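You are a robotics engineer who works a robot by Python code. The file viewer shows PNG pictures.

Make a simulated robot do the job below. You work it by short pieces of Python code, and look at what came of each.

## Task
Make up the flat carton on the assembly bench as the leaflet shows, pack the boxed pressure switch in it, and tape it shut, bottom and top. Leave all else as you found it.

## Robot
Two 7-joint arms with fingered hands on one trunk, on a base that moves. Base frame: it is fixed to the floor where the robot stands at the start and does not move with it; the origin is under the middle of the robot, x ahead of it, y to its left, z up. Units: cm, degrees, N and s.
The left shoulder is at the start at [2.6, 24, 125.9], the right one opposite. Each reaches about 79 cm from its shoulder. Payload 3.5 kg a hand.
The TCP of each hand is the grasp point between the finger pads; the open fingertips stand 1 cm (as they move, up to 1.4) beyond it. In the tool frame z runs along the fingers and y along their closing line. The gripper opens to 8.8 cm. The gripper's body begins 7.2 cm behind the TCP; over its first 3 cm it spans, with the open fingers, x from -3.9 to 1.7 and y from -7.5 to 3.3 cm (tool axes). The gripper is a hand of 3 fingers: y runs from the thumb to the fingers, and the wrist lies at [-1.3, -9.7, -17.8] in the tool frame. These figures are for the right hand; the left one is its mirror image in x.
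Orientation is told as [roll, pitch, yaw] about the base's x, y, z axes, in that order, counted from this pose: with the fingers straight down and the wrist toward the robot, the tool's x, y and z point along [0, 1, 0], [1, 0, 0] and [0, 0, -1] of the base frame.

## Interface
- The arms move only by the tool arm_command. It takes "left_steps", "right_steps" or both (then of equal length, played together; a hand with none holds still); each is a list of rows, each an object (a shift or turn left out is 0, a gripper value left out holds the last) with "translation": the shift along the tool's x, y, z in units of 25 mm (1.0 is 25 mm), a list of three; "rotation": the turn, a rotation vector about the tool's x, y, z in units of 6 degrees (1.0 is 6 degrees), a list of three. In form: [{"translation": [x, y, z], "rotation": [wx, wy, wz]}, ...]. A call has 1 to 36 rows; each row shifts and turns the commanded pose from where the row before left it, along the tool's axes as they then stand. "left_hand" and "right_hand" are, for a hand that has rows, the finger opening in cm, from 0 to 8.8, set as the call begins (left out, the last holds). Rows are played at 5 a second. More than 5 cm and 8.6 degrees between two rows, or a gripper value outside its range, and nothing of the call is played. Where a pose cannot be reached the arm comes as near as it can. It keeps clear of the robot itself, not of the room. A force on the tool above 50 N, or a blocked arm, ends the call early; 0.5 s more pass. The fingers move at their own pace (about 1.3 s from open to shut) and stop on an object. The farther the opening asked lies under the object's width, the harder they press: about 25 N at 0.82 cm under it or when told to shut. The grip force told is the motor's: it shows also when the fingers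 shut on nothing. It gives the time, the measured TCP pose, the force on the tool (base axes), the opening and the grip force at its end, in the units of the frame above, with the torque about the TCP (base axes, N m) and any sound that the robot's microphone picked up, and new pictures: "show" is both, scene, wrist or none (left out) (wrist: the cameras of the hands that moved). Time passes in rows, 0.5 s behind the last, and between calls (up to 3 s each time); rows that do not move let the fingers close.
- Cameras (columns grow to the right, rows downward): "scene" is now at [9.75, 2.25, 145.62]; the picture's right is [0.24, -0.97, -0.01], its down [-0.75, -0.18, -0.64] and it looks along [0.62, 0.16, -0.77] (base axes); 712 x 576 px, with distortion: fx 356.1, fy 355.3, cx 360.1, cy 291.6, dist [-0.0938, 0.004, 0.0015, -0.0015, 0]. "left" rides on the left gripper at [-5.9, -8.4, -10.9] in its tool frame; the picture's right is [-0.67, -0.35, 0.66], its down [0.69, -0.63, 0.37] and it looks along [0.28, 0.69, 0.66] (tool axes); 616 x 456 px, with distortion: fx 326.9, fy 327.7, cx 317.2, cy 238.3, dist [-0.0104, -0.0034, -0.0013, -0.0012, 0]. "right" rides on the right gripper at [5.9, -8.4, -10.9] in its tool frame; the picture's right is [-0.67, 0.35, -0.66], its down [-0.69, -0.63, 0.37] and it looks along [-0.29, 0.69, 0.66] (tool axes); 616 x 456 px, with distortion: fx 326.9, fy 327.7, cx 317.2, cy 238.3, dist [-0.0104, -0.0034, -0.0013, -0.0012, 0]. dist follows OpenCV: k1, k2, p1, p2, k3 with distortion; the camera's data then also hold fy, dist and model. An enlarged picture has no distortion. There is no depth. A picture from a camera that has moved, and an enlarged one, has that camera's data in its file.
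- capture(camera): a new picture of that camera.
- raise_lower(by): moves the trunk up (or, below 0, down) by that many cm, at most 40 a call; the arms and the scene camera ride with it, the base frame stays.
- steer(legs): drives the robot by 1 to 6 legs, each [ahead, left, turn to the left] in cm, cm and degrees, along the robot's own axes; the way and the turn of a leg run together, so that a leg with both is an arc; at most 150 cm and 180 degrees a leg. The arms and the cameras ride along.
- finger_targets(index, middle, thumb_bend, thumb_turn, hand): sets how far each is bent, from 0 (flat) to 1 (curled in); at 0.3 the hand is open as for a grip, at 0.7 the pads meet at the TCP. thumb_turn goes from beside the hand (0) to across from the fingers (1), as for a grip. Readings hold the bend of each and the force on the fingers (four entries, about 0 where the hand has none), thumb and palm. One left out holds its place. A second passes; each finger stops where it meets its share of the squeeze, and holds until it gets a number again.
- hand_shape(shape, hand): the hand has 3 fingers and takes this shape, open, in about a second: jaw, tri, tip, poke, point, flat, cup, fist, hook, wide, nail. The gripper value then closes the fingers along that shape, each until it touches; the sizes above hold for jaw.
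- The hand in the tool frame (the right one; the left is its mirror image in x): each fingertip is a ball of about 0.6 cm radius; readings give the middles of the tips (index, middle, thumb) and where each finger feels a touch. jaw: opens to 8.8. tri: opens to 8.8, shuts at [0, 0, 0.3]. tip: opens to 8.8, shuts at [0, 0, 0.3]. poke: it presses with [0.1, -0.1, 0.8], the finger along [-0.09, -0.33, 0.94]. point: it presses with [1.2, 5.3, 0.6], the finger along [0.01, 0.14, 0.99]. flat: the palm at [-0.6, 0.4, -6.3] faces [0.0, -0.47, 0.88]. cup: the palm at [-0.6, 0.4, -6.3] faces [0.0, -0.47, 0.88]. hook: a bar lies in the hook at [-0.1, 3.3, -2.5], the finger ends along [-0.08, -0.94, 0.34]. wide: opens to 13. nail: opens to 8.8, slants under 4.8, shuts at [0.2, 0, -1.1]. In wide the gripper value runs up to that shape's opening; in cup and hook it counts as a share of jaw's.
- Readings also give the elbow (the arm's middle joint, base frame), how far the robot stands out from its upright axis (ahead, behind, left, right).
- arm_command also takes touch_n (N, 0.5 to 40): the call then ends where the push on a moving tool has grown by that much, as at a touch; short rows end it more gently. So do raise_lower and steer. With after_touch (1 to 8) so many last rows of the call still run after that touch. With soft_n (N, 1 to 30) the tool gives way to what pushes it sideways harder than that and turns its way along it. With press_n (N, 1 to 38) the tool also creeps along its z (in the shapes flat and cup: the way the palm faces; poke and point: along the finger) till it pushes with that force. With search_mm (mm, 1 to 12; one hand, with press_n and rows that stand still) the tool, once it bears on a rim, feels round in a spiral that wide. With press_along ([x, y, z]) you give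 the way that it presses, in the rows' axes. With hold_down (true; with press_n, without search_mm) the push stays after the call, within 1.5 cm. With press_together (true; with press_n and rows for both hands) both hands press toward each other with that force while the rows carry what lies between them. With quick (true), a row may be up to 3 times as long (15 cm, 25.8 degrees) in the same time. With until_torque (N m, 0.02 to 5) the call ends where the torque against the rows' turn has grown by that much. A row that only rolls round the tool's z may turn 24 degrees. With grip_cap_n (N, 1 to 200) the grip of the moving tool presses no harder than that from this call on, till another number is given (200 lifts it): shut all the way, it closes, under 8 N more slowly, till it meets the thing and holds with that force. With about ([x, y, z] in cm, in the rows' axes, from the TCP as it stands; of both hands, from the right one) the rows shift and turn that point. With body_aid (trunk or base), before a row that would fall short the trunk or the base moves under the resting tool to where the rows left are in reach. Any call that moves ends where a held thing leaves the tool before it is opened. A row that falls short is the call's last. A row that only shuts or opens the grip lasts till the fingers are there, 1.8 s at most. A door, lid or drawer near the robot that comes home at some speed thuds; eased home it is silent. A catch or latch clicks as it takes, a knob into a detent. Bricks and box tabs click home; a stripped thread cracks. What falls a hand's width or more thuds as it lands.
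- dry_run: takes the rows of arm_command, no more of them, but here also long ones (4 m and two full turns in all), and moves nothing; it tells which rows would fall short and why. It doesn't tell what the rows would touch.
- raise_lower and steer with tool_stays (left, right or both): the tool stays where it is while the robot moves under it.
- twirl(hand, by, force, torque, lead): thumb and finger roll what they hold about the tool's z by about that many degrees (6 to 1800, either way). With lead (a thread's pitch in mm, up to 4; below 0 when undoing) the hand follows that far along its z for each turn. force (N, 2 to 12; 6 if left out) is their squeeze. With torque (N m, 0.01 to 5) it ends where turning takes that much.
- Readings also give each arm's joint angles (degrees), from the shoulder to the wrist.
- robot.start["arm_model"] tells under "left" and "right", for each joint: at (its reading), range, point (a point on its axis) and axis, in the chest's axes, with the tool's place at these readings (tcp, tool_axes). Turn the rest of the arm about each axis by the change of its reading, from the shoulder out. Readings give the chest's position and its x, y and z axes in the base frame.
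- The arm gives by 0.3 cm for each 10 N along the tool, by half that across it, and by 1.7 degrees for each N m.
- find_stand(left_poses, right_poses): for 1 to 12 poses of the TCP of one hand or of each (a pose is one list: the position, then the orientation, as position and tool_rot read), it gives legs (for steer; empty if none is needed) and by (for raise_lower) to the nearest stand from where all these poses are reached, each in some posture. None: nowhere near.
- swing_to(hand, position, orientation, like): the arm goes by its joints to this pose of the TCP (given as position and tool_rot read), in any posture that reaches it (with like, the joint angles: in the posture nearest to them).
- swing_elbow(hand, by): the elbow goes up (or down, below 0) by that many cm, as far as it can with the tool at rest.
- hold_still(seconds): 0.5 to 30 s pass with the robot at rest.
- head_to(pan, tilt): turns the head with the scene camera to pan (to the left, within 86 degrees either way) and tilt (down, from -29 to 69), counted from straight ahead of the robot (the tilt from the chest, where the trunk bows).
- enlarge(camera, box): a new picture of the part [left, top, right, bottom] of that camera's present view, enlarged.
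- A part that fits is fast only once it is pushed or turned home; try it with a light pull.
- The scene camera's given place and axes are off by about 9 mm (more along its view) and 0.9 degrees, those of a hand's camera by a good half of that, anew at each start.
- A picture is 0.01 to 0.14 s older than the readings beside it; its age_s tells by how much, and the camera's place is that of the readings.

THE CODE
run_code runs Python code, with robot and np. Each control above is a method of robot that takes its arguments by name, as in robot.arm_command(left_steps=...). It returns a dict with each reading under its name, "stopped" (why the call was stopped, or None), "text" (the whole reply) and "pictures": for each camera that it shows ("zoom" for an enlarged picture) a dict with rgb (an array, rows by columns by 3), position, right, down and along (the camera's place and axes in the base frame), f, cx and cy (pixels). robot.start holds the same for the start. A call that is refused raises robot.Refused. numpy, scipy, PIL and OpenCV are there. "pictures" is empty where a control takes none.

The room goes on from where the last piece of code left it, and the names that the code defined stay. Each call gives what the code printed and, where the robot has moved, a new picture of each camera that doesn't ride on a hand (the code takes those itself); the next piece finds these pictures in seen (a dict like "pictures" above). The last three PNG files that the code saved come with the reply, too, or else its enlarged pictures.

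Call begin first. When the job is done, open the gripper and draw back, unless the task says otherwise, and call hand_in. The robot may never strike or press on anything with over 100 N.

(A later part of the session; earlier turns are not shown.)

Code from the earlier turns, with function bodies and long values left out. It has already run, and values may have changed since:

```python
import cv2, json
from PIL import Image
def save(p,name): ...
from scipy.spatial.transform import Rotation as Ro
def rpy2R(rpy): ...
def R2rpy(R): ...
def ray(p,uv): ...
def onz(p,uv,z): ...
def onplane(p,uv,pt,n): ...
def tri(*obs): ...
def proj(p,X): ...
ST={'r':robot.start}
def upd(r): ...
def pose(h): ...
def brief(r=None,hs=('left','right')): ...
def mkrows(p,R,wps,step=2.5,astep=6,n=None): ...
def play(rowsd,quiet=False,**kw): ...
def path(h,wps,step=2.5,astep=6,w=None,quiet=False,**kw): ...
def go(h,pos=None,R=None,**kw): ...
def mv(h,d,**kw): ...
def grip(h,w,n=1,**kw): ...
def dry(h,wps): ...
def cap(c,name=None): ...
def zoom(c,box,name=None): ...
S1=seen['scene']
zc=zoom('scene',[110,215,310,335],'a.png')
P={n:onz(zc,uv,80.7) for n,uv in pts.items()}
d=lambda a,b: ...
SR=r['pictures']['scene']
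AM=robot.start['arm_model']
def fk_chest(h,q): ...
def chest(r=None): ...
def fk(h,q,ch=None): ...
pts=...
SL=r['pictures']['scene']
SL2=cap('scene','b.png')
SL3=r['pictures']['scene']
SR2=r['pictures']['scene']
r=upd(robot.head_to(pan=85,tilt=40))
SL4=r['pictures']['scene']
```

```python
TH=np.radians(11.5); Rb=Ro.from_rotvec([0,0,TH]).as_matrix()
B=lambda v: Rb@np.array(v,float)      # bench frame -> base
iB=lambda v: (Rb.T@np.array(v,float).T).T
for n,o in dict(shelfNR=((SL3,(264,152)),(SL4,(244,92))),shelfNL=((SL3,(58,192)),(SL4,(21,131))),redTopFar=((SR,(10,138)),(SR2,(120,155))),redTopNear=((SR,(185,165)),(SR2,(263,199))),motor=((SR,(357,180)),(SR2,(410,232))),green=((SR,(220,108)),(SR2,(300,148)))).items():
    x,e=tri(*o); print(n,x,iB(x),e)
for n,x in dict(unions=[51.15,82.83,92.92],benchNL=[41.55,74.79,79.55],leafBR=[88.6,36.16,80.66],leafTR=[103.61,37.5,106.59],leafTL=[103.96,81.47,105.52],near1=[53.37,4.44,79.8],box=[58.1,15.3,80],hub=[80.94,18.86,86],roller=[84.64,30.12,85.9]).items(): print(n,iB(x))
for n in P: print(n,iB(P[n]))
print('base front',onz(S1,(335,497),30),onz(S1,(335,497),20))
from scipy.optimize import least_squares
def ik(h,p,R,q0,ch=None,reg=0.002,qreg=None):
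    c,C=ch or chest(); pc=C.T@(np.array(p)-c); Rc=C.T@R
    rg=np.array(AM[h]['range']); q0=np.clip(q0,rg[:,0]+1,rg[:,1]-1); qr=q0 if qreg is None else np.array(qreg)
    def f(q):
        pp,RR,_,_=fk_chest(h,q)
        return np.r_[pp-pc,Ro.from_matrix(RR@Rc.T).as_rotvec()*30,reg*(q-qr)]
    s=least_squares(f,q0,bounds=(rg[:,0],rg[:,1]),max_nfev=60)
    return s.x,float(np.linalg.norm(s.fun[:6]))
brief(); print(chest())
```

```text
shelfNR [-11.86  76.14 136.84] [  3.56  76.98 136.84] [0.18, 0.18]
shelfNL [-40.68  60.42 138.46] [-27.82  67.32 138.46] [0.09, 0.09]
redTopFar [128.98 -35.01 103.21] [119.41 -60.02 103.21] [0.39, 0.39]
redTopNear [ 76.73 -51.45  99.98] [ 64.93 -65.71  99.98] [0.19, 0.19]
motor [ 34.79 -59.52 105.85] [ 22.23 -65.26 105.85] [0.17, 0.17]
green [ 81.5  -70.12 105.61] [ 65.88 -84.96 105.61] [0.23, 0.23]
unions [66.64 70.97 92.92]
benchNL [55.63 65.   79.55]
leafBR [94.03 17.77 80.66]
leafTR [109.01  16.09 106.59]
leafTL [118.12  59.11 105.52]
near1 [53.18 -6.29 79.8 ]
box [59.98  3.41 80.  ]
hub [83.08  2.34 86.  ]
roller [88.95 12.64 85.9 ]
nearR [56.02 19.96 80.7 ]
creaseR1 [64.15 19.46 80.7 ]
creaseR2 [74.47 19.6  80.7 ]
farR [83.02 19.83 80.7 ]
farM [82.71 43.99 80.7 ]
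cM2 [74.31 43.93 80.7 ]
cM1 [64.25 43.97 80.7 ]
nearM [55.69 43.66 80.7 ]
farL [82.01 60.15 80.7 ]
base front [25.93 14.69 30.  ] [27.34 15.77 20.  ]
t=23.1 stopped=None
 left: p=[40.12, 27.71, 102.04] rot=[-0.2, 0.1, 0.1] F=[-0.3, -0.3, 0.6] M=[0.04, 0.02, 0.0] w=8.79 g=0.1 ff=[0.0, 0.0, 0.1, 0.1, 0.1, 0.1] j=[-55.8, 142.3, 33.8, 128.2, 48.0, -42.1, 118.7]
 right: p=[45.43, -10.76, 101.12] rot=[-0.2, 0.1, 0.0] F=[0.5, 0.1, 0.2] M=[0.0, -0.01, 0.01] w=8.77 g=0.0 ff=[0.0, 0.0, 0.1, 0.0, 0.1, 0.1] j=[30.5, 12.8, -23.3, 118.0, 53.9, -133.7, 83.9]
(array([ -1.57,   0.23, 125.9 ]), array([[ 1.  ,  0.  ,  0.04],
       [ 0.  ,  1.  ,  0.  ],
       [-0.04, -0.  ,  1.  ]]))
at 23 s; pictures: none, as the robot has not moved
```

```python
def camB(p):
    if p.get('B'): return p
    q=dict(p)
    for k in('position','right','down','along'): q[k]=iB(p[k])
    q['B']=True; return q
def pose(h):
    r=ST['r']; return iB(r[h+'_position']), Rb.T@rpy2R(r[h+'_tool_rot'])
def chest(r=None):
    r=r or ST['r']; return iB(r['chest position']), Rb.T@np.array(r['chest axes']).T
def force(h): return iB(ST['r'][h+'_force'])
def jq(h): return np.array(ST['r'][h+'_joint angles'])
def tips(h):
    p,R=pose(h); return np.array(ST['r'][h+'_fingertips'])@R.T+p
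def brief(r=None,hs=('left','right')):
    r=r or ST['r']
    s=f"t={r.get('t')} stopped={r.get('stopped')}"
    for h in hs:
        p,R=pose(h)
        s+=f"\n {h}: p={p} rpy={R2rpy(R).round(1)} F={force(h).round(1)} M={iB(r[h+'_moment'])} w={r[h+'_gripper_width']} g={r[h+'_finger_force']} ff={r[h+'_finger forces']} j={np.round(r[h+'_joint angles']).astype(int)} elb={iB(r[h+'_elbow']).round(0)}"
    print(s)
    known=('t:','left_','right_','trunk travel','robot x','stands out','chest ','head pan')
    for l in r.get('text','').split('\n'):
        if l and not l.startswith(known) and 'joints allow' not in l: print('  >',l)
def cap(c,name=None):
    p=camB(robot.capture(camera=c)['pictures'][c])
    if name: save(p,name)
    return p
def zoom(c,box,name=None):
    p=camB(robot.enlarge(camera=c,box=[int(round(b)) for b in box])['pictures']['zoom'])
    if name: save(p,name)
    return p
def swing(h,p,R,like=None):
    kw={} if like is None else {'like':[float(x) for x in like]}
    r=upd(robot.swing_to(hand=h,position=list(map(float,B(p))),orientation=list(map(float,R2rpy(Rb@R))),**kw)); brief(r,(h,)); return r
def head(pan,tilt):
    r=upd(robot.head_to(pan=pan,tilt=tilt)); return camB(r['pictures']['scene'])
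def basepose():
    x,y,a=ST['r']['robot x, y, heading']; return iB([x,y,0])[:2], a-11.5
def drive_to(x,y,a=0,**kw):
    p,a0=basepose(); d=Ro.from_rotvec([0,0,-np.radians(a0)]).apply([x-p[0],y-p[1],0])
    legs=[]
    if abs(a-a0)>1.0:
        legs.append([0,0,float(a-a0)]); d=Ro.from_rotvec([0,0,-np.radians(a)]).apply([x-p[0],y-p[1],0])
    if np.linalg.norm(d)>0.3: legs.append([float(d[0]),float(d[1]),0])
    r=upd(robot.steer(legs=legs,**kw)); print('base',basepose(),r['stopped']); return r
swing('left',iB([45,30,103]),Rb.T@rpy2R([0,0,0]),like=[11.2,43.5,-1.3,115.7,64.8,-97.2,51.2])
S=head(12,50)
```

```text
t=25.8 stopped=None
 left: p=[ 50.06  20.31 102.92] rpy=[  0.3   0.  -11.5] F=[ 0.5 -0.   0.7] M=[-0.03 -0.    0.01] w=8.79 g=0.1 ff=[0.0, 0.0, 0.0, 0.0, 0.0, 0.0] j=[  20   47   -7  122   74 -111   69] elb=[ 23.  41. 107.]
at 28 s; pictures: scene
```

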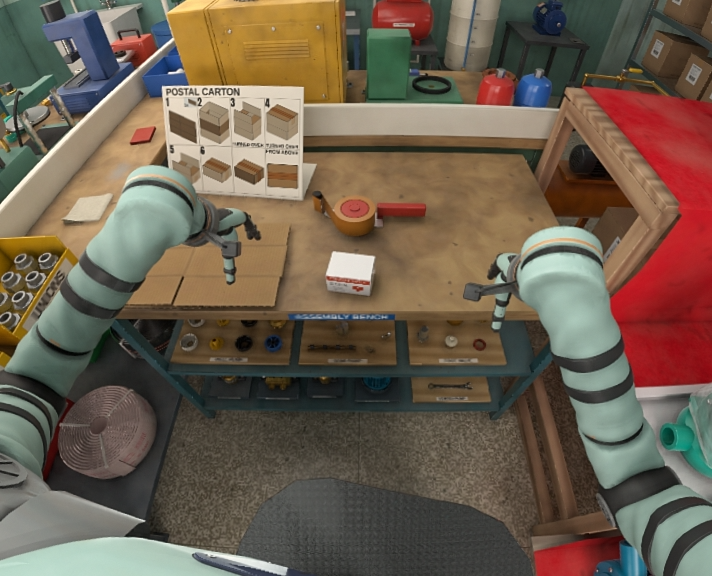

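```python
r=drive_to(10,5,0); brief()
S=head(0,52)
print({k:v for k,v in S.items() if k!='rgb'})
```

```text
base (array([9.83, 5.19]), -0.40000000000000036) None
t=30.2 stopped=None
 left: p=[ 55.24  34.56 103.  ] rpy=[ 0.1  0.  -0.2] F=[ 0.1  0.5 -0.1] M=[-0.03  0.03 -0.04] w=8.79 g=0.1 ff=[0.1, 0.1, 0.0, 0.0, 0.0, 0.0] j=[  20   47   -7  123   74 -111   69] elb=[ 24.  50. 107.]
 right: p=[ 55.37  -6.03 101.15] rpy=[-0.2  0.1 -0.4] F=[-0.1  0.2 -0.1] M=[ 0.01 -0.01  0.01] w=8.77 g=0.0 ff=[0.0, 0.0, 0.0, 0.1, 0.0, 0.0] j=[  31   13  -23  118   54 -134   84] elb=[ 29. -23. 101.]
{'position': array([ 19.5 ,   4.97, 144.9 ]), 'right': array([-0.01, -1.  ,  0.  ]), 'down': array([-0.81,  0.01, -0.58]), 'along': array([ 0.58, -0.01, -0.81]), 'f': 356.1, 'cx': 360.1, 'cy': 291.6, 'fy': 355.3, 'dist': array([-0.09,  0.  ,  0.  , -0.  ,  0.  ]), 'model': 'radial', 'age_s': 0.023, 'B': True}
at 31 s; pictures: scene
```

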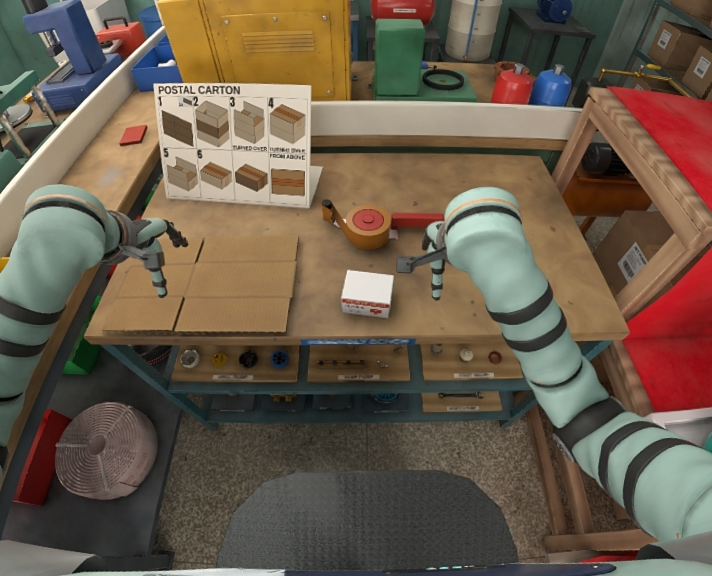

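```python
DOWN=rpy2R([0,0,0])
go('right',[64,-15,84],DOWN,w=0.5)
r=mv('right',[0,0,-5],step=0.3,touch_n=2)
print(tips('right'))
z1=zoom('scene',[400,260,500,340],'a.png'); print(proj(z1,tips('right')))
```

```text
t=34.2 stopped=None
 right: p=[ 63.93 -14.99  84.1 ] rpy=[-0.1 -0.1  0.1] F=[-0.8 -0.4 -0.8] M=[-0.   -0.02  0.03] w=0.37 g=0.1 ff=[0.1, 0.0, 0.0, 0.0, 0.0, 0.0] j=[ 29  27 -30  84  36 -74  57] elb=[ 29. -30. 103.]
t=37.2 stopped=stopped in row 13 (right hand): the force on the tool changed by as much as was asked; the commanded pose now lies on the row's line, as far along as the tool got
 right: p=[ 63.99 -15.08  81.05] rpy=[-0.1 -0.1  0.1] F=[-0.1 -0.2  0.1] M=[ 0.01 -0.    0.  ] w=0.52 g=0.0 ff=[0.1, 0.0, 0.1, 0.1, 0.5, 0.0] j=[ 29  26 -33  78  33 -67  56] elb=[ 29. -29. 103.]
  > stopped in row 13 (right hand): the force on the tool changed by as much as was asked; the commanded pose now lies on the row's line, as far along as the tool got
[[ 64.77 -14.61  80.75]
 [ 64.85 -16.01  80.67]
 [ 63.06 -15.08  80.8 ]]
[[323.84 240.07]
 [366.97 239.07]
 [347.39 283.64]]
at 37 s; pictures: scene, a.png
```

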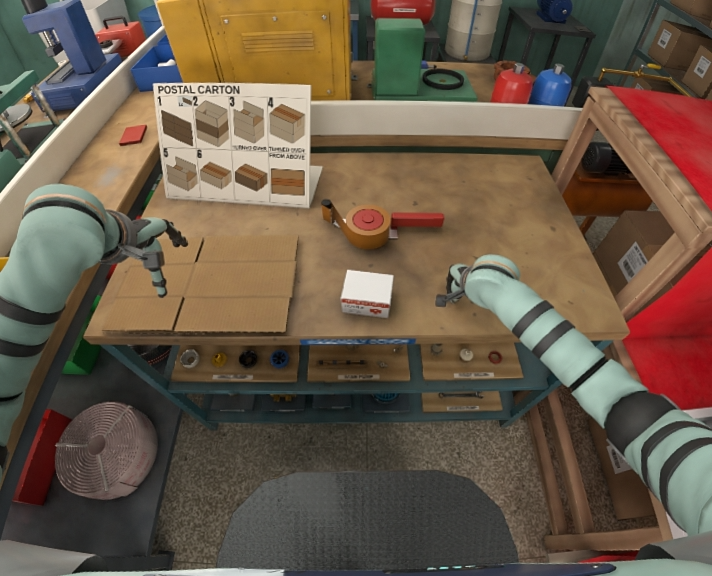

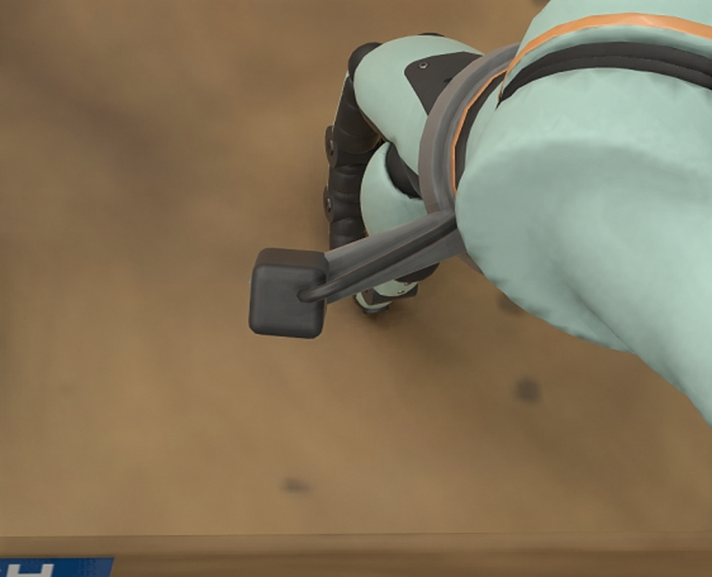

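```python
CAL=[]
def snap(c):
    p=cap(c); p['cam']=c; CAL.append(p); return p
def montage(ps,name,cols=2,scale=1.0):
    ims=[np.array(p['rgb'],np.uint8) if isinstance(p,dict) else p for p in ps]
    h=max(i.shape[0] for i in ims);w=max(i.shape[1] for i in ims);rows=(len(ims)+cols-1)//cols
    M=np.zeros((rows*h,cols*w,3),np.uint8)
    for k,i in enumerate(ims): M[(k//cols)*h:(k//cols)*h+i.shape[0],(k%cols)*w:(k%cols)*w+i.shape[1]]=i
    if scale!=1: M=cv2.resize(M,None,fx=scale,fy=scale,interpolation=cv2.INTER_AREA)
    Image.fromarray(M).save(name)
go('right',[62,-15,95],DOWN,quiet=True)
RP=[([62,-12,98],[0,0,30]),([66,-8,100],[0,10,40]),([72,-14,96],[0,10,70]),([74,-4,98],[0,25,50]),([70,5,98],[-15,20,20]),([60,-5,105],[15,0,45]),([55,-10,95],[0,-10,55])]
ps=[]
for p,e in RP:
    r=go('right',p,rpy2R(e)); robot.hold_still(seconds=0.5); ps.append(snap('right'))
montage(ps[:4],'a.png'); montage(ps[4:],'b.png')
```

```text
t=40.9 stopped=None
 right: p=[ 61.85 -12.06  97.98] rpy=[ 0.3  0.1 29.8] F=[0.5 0.7 0.1] M=[0.02 0.01 0.04] w=0.52 g=0.1 ff=[0.0, 0.0, 0.1, 0.1, 0.0, 0.1] j=[ 36  36 -25 100  70 -90  36] elb=[ 31. -34. 107.]
t=42.5 stopped=None
 right: p=[66.09 -7.75 99.93] rpy=[ 0.  10.3 40. ] F=[0.2 0.8 0.3] M=[0.   0.01 0.03] w=0.52 g=0.1 ff=[0.0, 0.0, 0.0, 0.0, 0.0, 0.0] j=[ 54  29 -31  79  82 -98  28] elb=[ 38. -28. 112.]
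t=45.4 stopped=None
 right: p=[ 72.07 -14.17  96.08] rpy=[ 0.1  9.8 69.8] F=[-1.2  0.2 -1. ] M=[-0.02 -0.03  0.01] w=0.52 g=0.1 ff=[0.0, 0.0, 0.1, 0.0, 0.1, 0.0] j=[ 67  22 -24  32  93 -93 -36] elb=[ 42. -23. 117.]
t=47.0 stopped=None
 right: p=[72.94 -9.08 97.  ] rpy=[ 0.5 17.  60.3] F=[-0.4 -0.4  0. ] M=[-0.01 -0.01  0.  ] w=0.52 g=0.1 ff=[0.1, 0.0, 0.0, 0.1, 0.1, 0.0] j=[ 80  12 -30  11  86 -86 -30] elb=[ 43. -16. 122.]
  > right hand out of reach, approached as far as the arm can: row 3 (row 3: the arm is stretched; short by 1.2 cm and 3.0 degrees)
t=49.5 stopped=None
 right: p=[69.91  4.83 97.7 ] rpy=[-15.   20.3  20.1] F=[ 0.6 -0.4 -0.3] M=[ 0.01 -0.01  0.01] w=0.52 g=0.1 ff=[0.0, 0.0, 0.0, 0.0, 0.1, 0.0] j=[ 79  -2 -41  28  60 -92  39] elb=[ 42.  -9. 120.]
t=52.5 stopped=None
 right: p=[ 59.93  -5.22 105.21] rpy=[14.8 -0.4 44.8] F=[-0.3  1.  -0.2] M=[0.   0.   0.01] w=0.52 g=0.1 ff=[0.1, 0.0, 0.0, 0.1, 0.0, 0.1] j=[  46   31  -21   96   96 -100   34] elb=[ 36. -31. 109.]
t=55.0 stopped=None
 right: p=[54.89 -9.94 94.93] rpy=[-0.2 -9.8 55.1] F=[0.1 0.4 0. ] M=[ 0.01  0.01 -0.01] w=0.52 g=0.1 ff=[0.0, 0.1, 0.1, 0.0, 0.1, 0.1] j=[ 19  29 -14 109  80 -85   0] elb=[ 24. -33. 101.]
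at 55 s; pictures: scene, a.png, b.png
```

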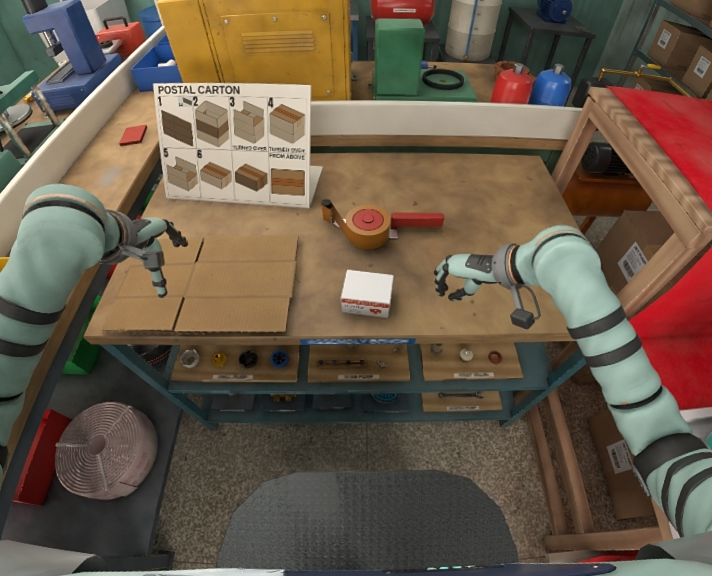

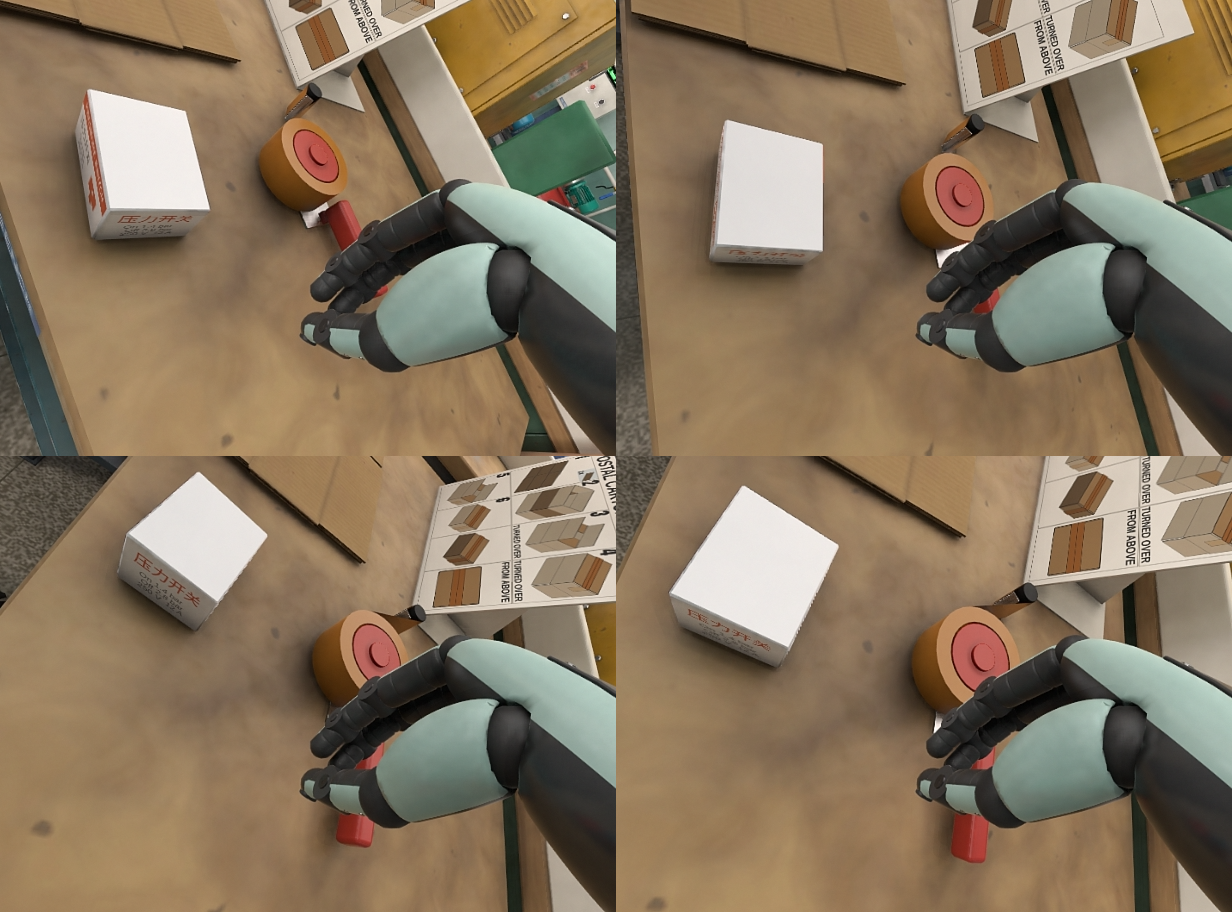

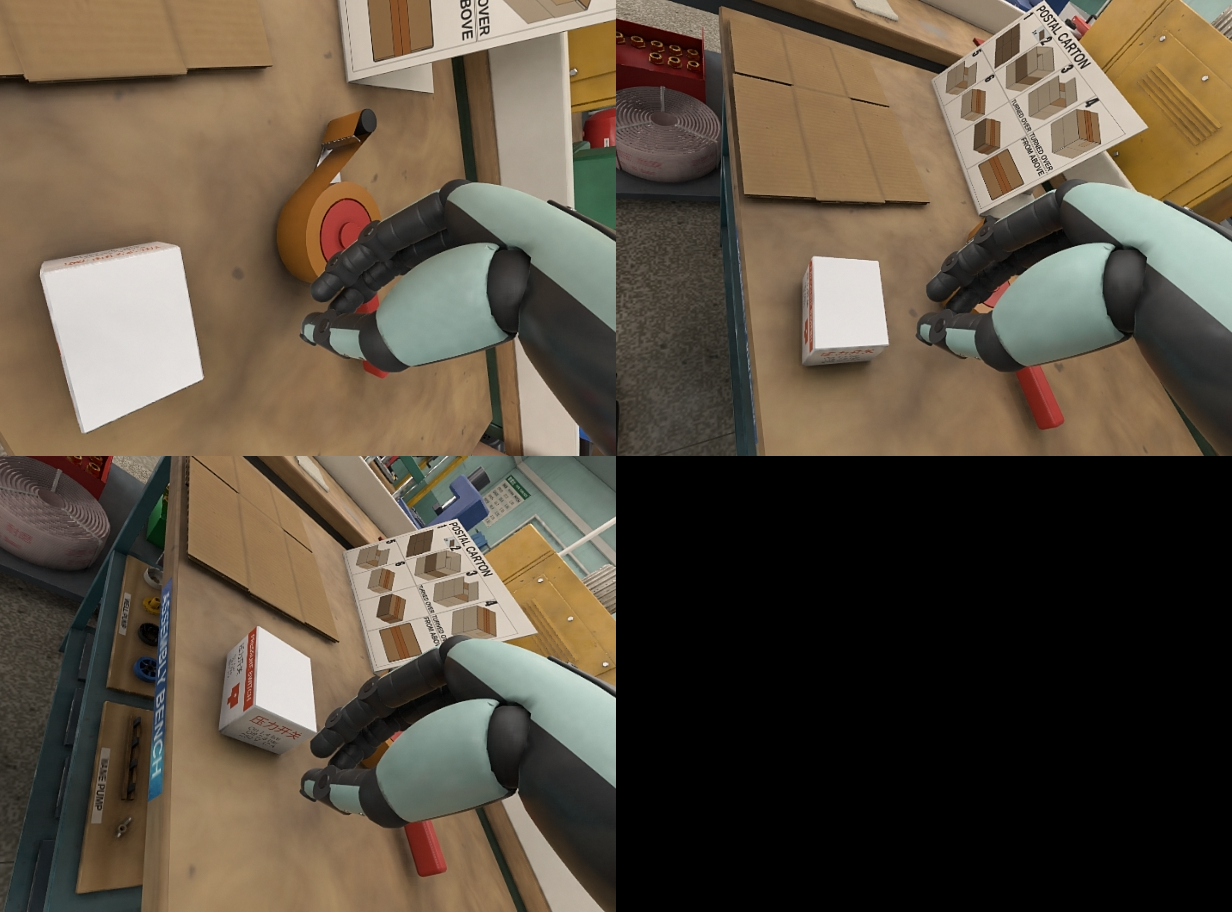

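```python
go('right',[50,-25,100],DOWN,quiet=True)
LP=[([58,30,98],[0,0,-10]),([64,24,98],[0,10,-40]),([68,22,95],[0,5,-60]),([68,12,98],[10,20,-30]),([58,40,100],[-15,0,-30]),([52,30,93],[0,-10,-30]),([45,50,92],[0,0,0]),([50,42,104],[0,-10,15])]
ps=[]
for p,e in LP:
    r=go('left',p,rpy2R(e)); robot.hold_still(seconds=0.5); ps.append(snap('left'))
montage(ps[:4],'a.png'); montage(ps[4:],'b.png')
for pt in [(20,40),(-10,45),(0,60),(0,52)]:
    head(*pt); robot.hold_still(seconds=0.5); snap('scene')
```

```text
t=59.6 stopped=None
 left: p=[57.71 30.05 98.25] rpy=[ -0.2   0.  -10.2] F=[-0.3  0.1 -0.3] M=[ 0.02  0.03 -0.02] w=8.79 g=0.2 ff=[0.0, 0.0, 0.0, 0.1, 0.1, 0.0] j=[ 22  40 -14 114  65 -99  54] elb=[ 26.  47. 105.]
t=61.7 stopped=None
 left: p=[64.18 23.98 97.87] rpy=[  0.   10.2 -40. ] F=[-0.2 -0.5  0.6] M=[ 0.01 -0.    0.02] w=8.79 g=0.1 ff=[0.0, 0.0, 0.0, 0.0, 0.1, 0.1] j=[  44   34  -23   85   83 -100   22] elb=[ 35.  42. 110.]
t=63.5 stopped=None
 left: p=[68.08 22.06 95.04] rpy=[  0.5   5.  -59.8] F=[-0.   0.3 -0.7] M=[0.04 0.01 0.02] w=8.79 g=0.0 ff=[0.1, 0.0, 0.1, 0.0, 0.0, 0.1] j=[ 49  28 -21  66  87 -92 -12] elb=[ 38.  38. 110.]
t=65.6 stopped=None
 left: p=[67.98 11.87 97.9 ] rpy=[  9.9  20.3 -30. ] F=[0.1 0.1 0.4] M=[-0.01  0.01  0.01] w=8.79 g=0.0 ff=[0.1, 0.0, 0.0, 0.0, 0.1, 0.0] j=[  63   14  -34   61   68 -106   38] elb=[ 41.  29. 114.]
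t=69.6 stopped=None
 left: p=[57.97 40.42 99.94] rpy=[-14.8  -0.2 -30.1] F=[-0.3  0.7 -0.7] M=[0.02 0.02 0.  ] w=8.79 g=0.0 ff=[0.0, 0.0, 0.1, 0.0, 0.0, 0.0] j=[  22   46    5   90  104 -100   13] elb=[ 25.  50. 108.]
t=71.9 stopped=None
 left: p=[52.06 29.64 93.18] rpy=[ -0.4 -10.  -30.1] F=[-0.6  0.4  0.3] M=[ 0.01 -0.01  0.01] w=8.79 g=0.1 ff=[0.0, 0.1, 0.0, 0.1, 0.1, 0.0] j=[  2  28   0 119  66 -83  10] elb=[16. 43. 99.]
t=74.8 stopped=None
 left: p=[44.88 50.17 91.84] rpy=[0.  0.1 0. ] F=[-0.4  0.1  1. ] M=[ 0.    0.06 -0.03] w=8.79 g=0.0 ff=[0.0, 0.1, 0.1, 0.1, 0.0, 0.0] j=[-12  36  22 116  69 -86  21] elb=[  8.  48. 102.]
t=77.3 stopped=None
 left: p=[ 50.2   41.84 104.08] rpy=[  0.2 -10.   15.1] F=[ 0.2 -0.  -0.3] M=[ 0.01  0.03 -0.01] w=8.79 g=0.1 ff=[0.0, 0.0, 0.0, 0.0, 0.0, 0.1] j=[   4   36   13  135   60 -114   65] elb=[ 16.  47. 102.]
at 85 s; pictures: scene, a.png, b.png
```

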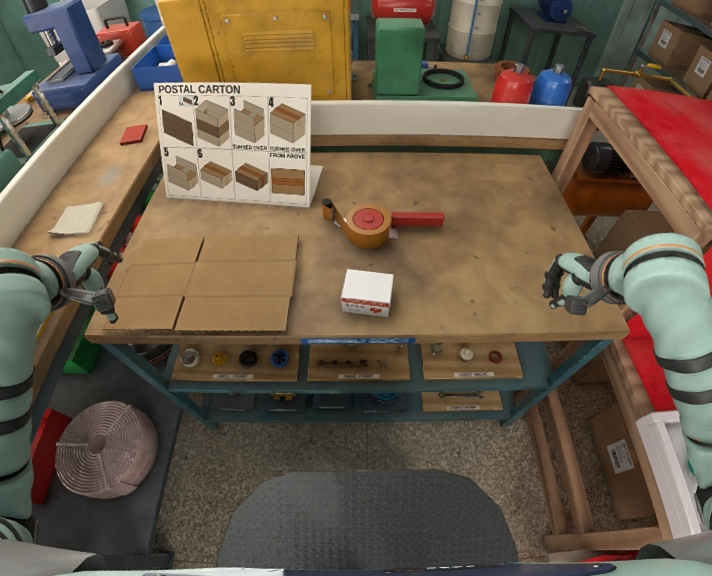

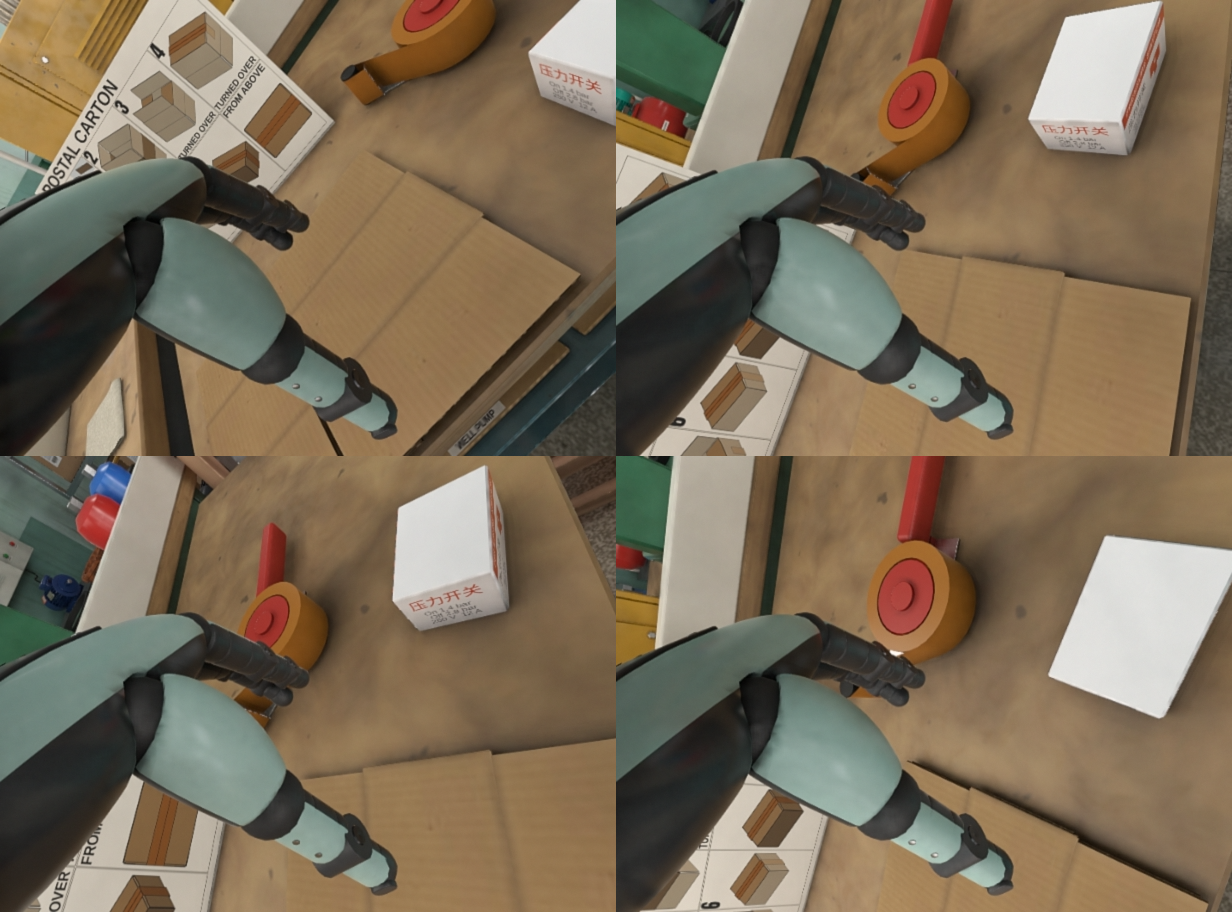

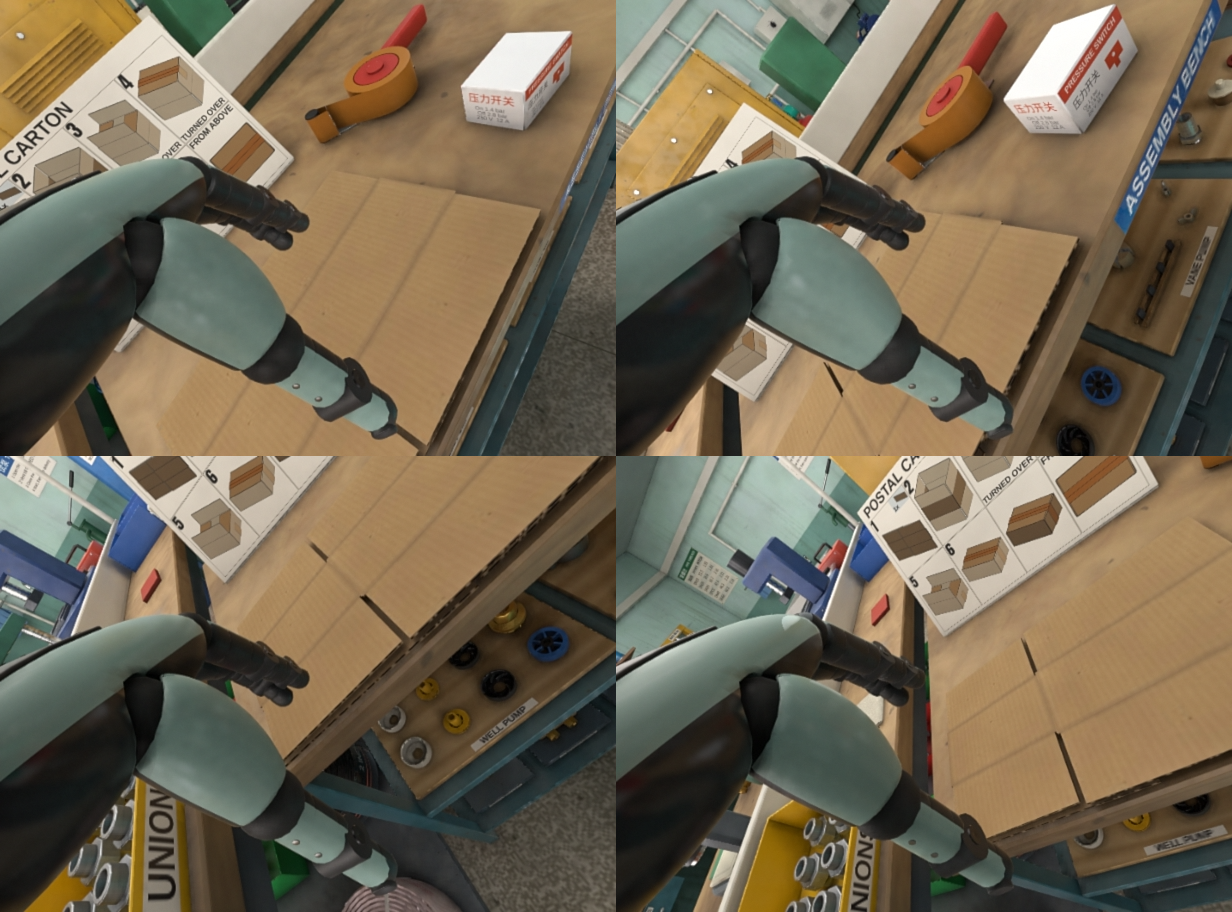

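```python
sift=cv2.SIFT_create(nfeatures=5000,contrastThreshold=0.02)
def maskfor(c):
    m=np.full((456,616) if c!='scene' else (576,712),255,np.uint8)
    if c=='left': cv2.fillPoly(m,[np.array([(0,200),(190,145),(320,205),(300,310),(410,400),(400,456),(260,400),(140,340),(40,456),(0,456)])],0)
    if c=='right': cv2.fillPoly(m,[np.array([(616,210),(450,168),(300,270),(290,345),(400,385),(510,350),(570,456),(616,456)])],0)
    return m
def normpts(p,uv):
    K=np.array([[p['f'],0,p['cx']],[0,p.get('fy',p['f']),p['cy']],[0,0,1]],float)
    n=cv2.undistortPointsIter(np.array(uv,float)[:,None,:],K,np.array(p['dist'],float),None,None,(3,50,1e-9))[:,0]
    v=np.c_[n,np.ones(len(n))]; return v/np.linalg.norm(v,axis=1)[:,None]
FE=[]
for p in CAL:
    g=cv2.cvtColor(np.array(p['rgb'],np.uint8),cv2.COLOR_RGB2GRAY)
    g2=cv2.resize(g,None,fx=2,fy=2,interpolation=cv2.INTER_CUBIC)
    k,dsc=sift.detectAndCompute(g2,cv2.resize(maskfor(p['cam']),None,fx=2,fy=2,interpolation=cv2.INTER_NEAREST))
    uv=(np.array([x.pt for x in k])-0.25+0.5)/2-0.5
    FE.append((normpts(p,uv),np.sqrt(dsc/dsc.sum(1,keepdims=True)).astype(np.float32)))
def camR(p):
    M=np.array([p['right'],p['down'],p['along']]).T; U,_,Vt=np.linalg.svd(M); return U@Vt
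bf=cv2.BFMatcher(); MT=[]
for i in range(len(CAL)):
    for j in range(i+1,len(CAL)):
        if np.linalg.norm(CAL[i]['position']-CAL[j]['position'])<6: continue
        ms=[a for a,b in bf.knnMatch(FE[i][1],FE[j][1],k=2) if a.distance<0.72*b.distance]
        if len(ms)<5: continue
        MT.append((i,j,FE[i][0][[m.queryIdx for m in ms]],FE[j][0][[m.trainIdx for m in ms]]))
ci={'left':0,'right':1,'scene':2}
def poses_(x):
    out=[]
    for p in CAL:
        k=ci[p['cam']]*6; R=camR(p); out.append((p['position']+R@x[k:k+3],R@Ro.from_rotvec(np.radians(x[k+3:k+6])).as_matrix()))
    return out
def res_(x,MT,split=False):
    Q=poses_(x); out=[]
    for i,j,a,b in MT:
        va=a@Q[i][1].T; vb=b@Q[j][1].T; t=Q[j][0]-Q[i][0]; t=t/np.linalg.norm(t)
        na=np.cross(t,va); nb=np.cross(t,vb)
        out.append(330*(na*vb).sum(1)/np.sqrt((na**2).sum(1)+(nb**2).sum(1)))
    return out if split else np.concatenate(out)
x=np.zeros(18)
for th,fs in((14,4),(5,1.5),(2,0.7),(1.5,0.5)):
    rs=res_(x,MT,True); M2=[(i,j,a[abs(r)<th],b[abs(r)<th]) for (i,j,a,b),r in zip(MT,rs) if (abs(r)<th).sum()>=4]
    s=least_squares(lambda x:np.r_[res_(x,M2),x*0.5],x,loss='cauchy',f_scale=fs); x=s.x
    print(th,len(s.fun),np.median(abs(s.fun)),x.reshape(3,6))
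from collections import Counter
cn=Counter()
for i,j,a,b in M2: cn[CAL[i]['cam'],CAL[j]['cam']]+=len(a)
print(cn, np.sqrt(np.diag(np.linalg.inv(s.jac.T@s.jac))).reshape(3,6)*0.4)
XC=x.reshape(3,6)
```

```text
14 6775 0.33179731311411303 [[-0.1   0.26  0.31  0.28 -0.11 -0.56]
 [-0.53  0.14 -0.1   0.62  0.33 -0.05]
 [-0.61 -0.12  0.1   0.07  0.27  0.42]]
5 6112 0.24368622866718553 [[ 0.05  0.13  0.4   0.08 -0.26 -0.54]
 [-0.69 -0.11 -0.12  0.44  0.4  -0.08]
 [-0.69 -0.3   0.16 -0.04  0.28  0.38]]
2 5756 0.2213043017673273 [[ 0.1   0.09  0.39  0.04 -0.33 -0.52]
 [-0.69 -0.16 -0.13  0.41  0.42 -0.11]
 [-0.67 -0.31  0.15 -0.04  0.27  0.37]]
1.5 5689 0.21749394166730918 [[ 0.09  0.08  0.38  0.03 -0.33 -0.52]
 [-0.69 -0.19 -0.15  0.4   0.43 -0.1 ]
 [-0.67 -0.31  0.13 -0.03  0.27  0.37]]
Counter({('right', 'right'): 1401, ('right', 'left'): 1275, ('left', 'scene'): 1201, ('right', 'scene'): 1019, ('left', 'left'): 775}) [[0.03 0.03 0.02 0.02 0.02 0.02]
 [0.03 0.03 0.02 0.02 0.02 0.02]
 [0.05 0.05 0.03 0.02 0.03 0.01]]
at 85 s; pictures: none, as the robot has not moved
```

```python
def fixcam(p,c):
    p=camB(p)
    if p.get('fixed'): return p
    q=dict(p); R=camR(p); k=XC[ci[c]]; q['position']=p['position']+R@k[:3]; R2=R@Ro.from_rotvec(np.radians(k[3:])).as_matrix()
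    q['right'],q['down'],q['along']=R2.T; q['fixed']=True; q['cam']=c; return q
def cap(c,name=None):
    p=fixcam(robot.capture(camera=c)['pictures'][c],c)
    if name: save(p,name)
    return p
def zoom(c,box,name=None):
    p=fixcam(robot.enlarge(camera=c,box=[int(round(b)) for b in box])['pictures']['zoom'],c)
    if name: save(p,name)
    return p
def zoomat(c,X,half,name=None):
    p=cap(c); u,v=proj(p,X)[0]; H,W=np.array(p['rgb']).shape[:2]; hh=half*H/W
    u=np.clip(u,half,W-half); v=np.clip(v,hh,H-hh)
    return zoom(c,[u-half,v-hh,u+half,v+hh],name)
def head(pan,tilt):
    r=upd(robot.head_to(pan=pan,tilt=tilt)); return fixcam(r['pictures']['scene'],'scene')
CF=[fixcam(p,p['cam']) for p in CAL]
print(proj(fixcam(z1,'scene'),[63.06,-15.08,80.8]))
def ortho(p,z,xr,yr,s=20):
    xs=np.arange(xr[1],xr[0],-1/s); ys=np.arange(yr[1],yr[0],-1/s)
    X,Y=np.meshgrid(xs,ys,indexing='ij'); uv=proj(p,np.c_[X.ravel(),Y.ravel(),np.full(X.size,z)]).reshape(*X.shape,2).astype(np.float32)
    im=cv2.remap(np.array(p['rgb'],np.uint8),uv[...,0],uv[...,1],cv2.INTER_CUBIC).copy()
    g=5 if s<25 else 2
    for x in np.arange(np.ceil(xr[0]/g)*g,xr[1],g):
        v=int(round((xr[1]-x)*s)); im[max(v,0):v+1,::4]=(0,255,255); cv2.putText(im,'%g'%x,(2,v-2),0,0.4,(255,255,255),1)
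    for y in np.arange(np.ceil(yr[0]/g)*g,yr[1],g):
        u=int(round((yr[1]-y)*s)); im[::4,max(u,0):u+1]=(0,255,255); cv2.putText(im,'%g'%y,(u+2,12),0,0.4,(255,255,255),1)
    return im
zg=zoom('scene',[315,165,450,275],'a.png')
def crop(p,box,s):
    im=np.array(p['rgb'],np.uint8)[box[1]:box[3],box[0]:box[2]]; q=dict(p)
    q['rgb']=cv2.resize(im,None,fx=s,fy=s,interpolation=cv2.INTER_CUBIC); q['f']=p['f']*s; q['fy']=p.get('fy',p['f'])*s
    q['cx']=(p['cx']-box[0]+0.5)*s-0.5; q['cy']=(p['cy']-box[1]+0.5)*s-0.5; return q
g1=crop(CF[4],[260,90,420,290],4); g2=crop(CF[11],[290,0,450,160],5)
save(g1,'b.png'); save(g2,'c.png')
```

```text
[[357.76 287.92]]
at 85 s; pictures: a.png, b.png, c.png
```

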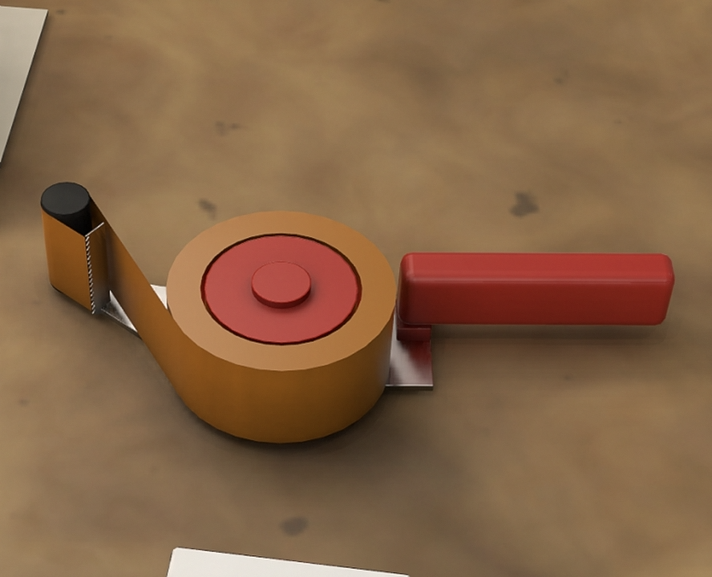

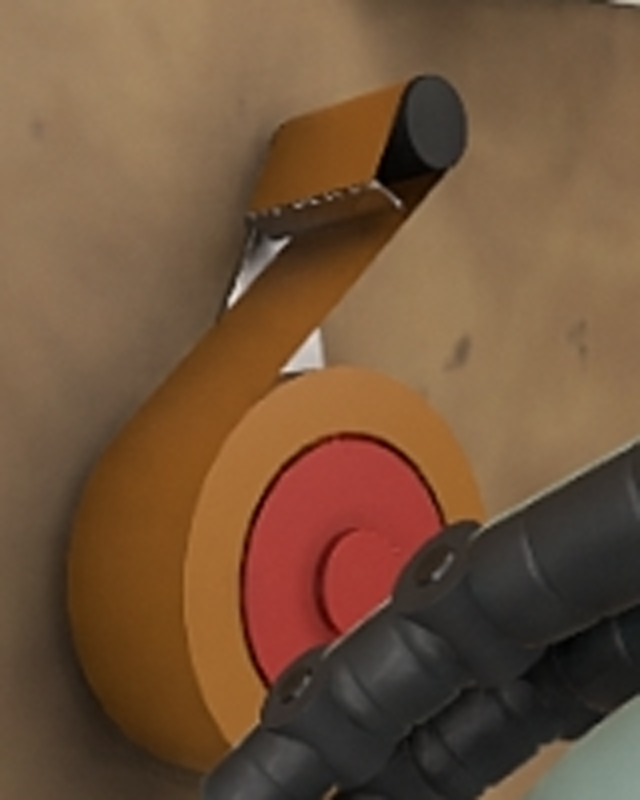

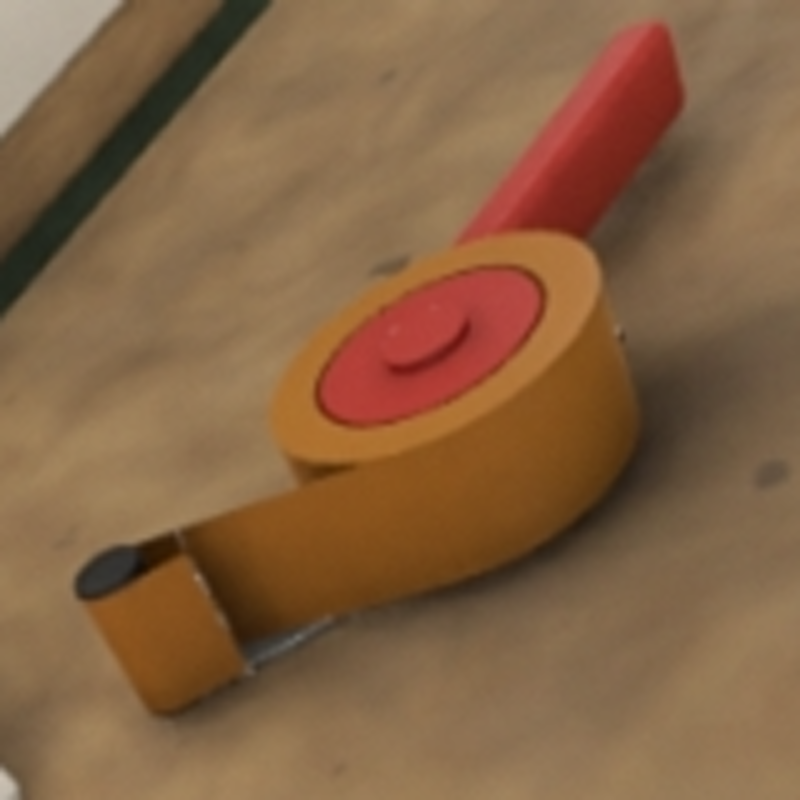

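```python
g0=crop(CF[0],[250,70,410,240],4)
print('roller top',tri((zg,(66,198)),(g1,(437,122)),(g2,(106,572))))
print('blade tip top',tri((zg,(86,236)),(g1,(375,182)),(g2,(196,570))))
print('blade root top',tri((zg,(103,223)),(g1,(402,207)),(g2,(178,534))))
print('blade tip bottom',tri((zg,(94,313)),(g1,(247,219)),(g2,(250,673))))
print('hub top',tri((zg,(281,282)),(g2,(424,332))))
print('handle end top near',tri((zg,(672,272)),(g2,(665,25))), 'far',tri((zg,(667,255)),(g2,(630,26))), 'bottom near', tri((zg,(667,323)),(g2,(684,103))))
for n,uv in dict(rollL=(167,290),rollR=(398,290),rollFar=(282,211),rollNear=(281,370),rollerL=(42,198),rollerR=(89,198)).items(): print(n,onz(zg,uv,85.3))
for z in (84.2,84.6):
  for n,uv in dict(h1=(403,255),h2=(401,272),h3=(672,272),h4=(668,255)).items(): print(n,onz(zg,uv,z))
print('plate',onz(zg,(433,388),80.2),onz(zg,(150,286),80.2))
zb=zoom('scene',[320,255,420,335],'a.png')
montage([ortho(zg,85.3,(72,94),(-20,18),25)],'b.png')
save(crop(CF[3],[260,100,420,420],3),'c.png')
```

```text
roller top (array([89.91, 13.06, 85.79]), [0.2, 0.21, 0.01])
blade tip top (array([87.55, 11.97, 85.18]), [0.18, 0.3, 0.37])
blade root top (array([88.14, 11.21, 85.68]), [0.19, 0.21, 0.03])
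blade tip bottom (array([87.37, 11.91, 80.61]), [0.18, 0.18, 0.04])
hub top (array([83.62,  2.56, 86.  ]), [0.08, 0.08])
handle end top near (array([ 85.3 , -16.33,  84.56]), [0.12, 0.12]) far (array([ 86.47, -16.22,  84.75]), [0.0, 0.0]) bottom near (array([ 85.32, -16.68,  81.47]), [0.09, 0.09])
rollL [83.8   7.91 85.3 ]
rollR [83.63 -2.98 85.3 ]
rollFar [89.27  2.32 85.3 ]
rollNear [78.49  2.68 85.3 ]
rollerL [90.4 14.1 85.3]
rollerR [90.37 11.79 85.3 ]
h1 [87.26 -3.54 84.2 ]
h2 [86.06 -3.36 84.2 ]
h3 [ 85.87 -16.48  84.2 ]
h4 [ 87.07 -16.47  84.2 ]
h1 [86.82 -3.48 84.6 ]
h2 [85.63 -3.31 84.6 ]
h3 [ 85.43 -16.33  84.6 ]
h4 [ 86.63 -16.32  84.6 ]
plate [82.19 -4.96 80.2 ] [89.59  8.98 80.2 ]
at 85 s; pictures: a.png, b.png, c.png
```

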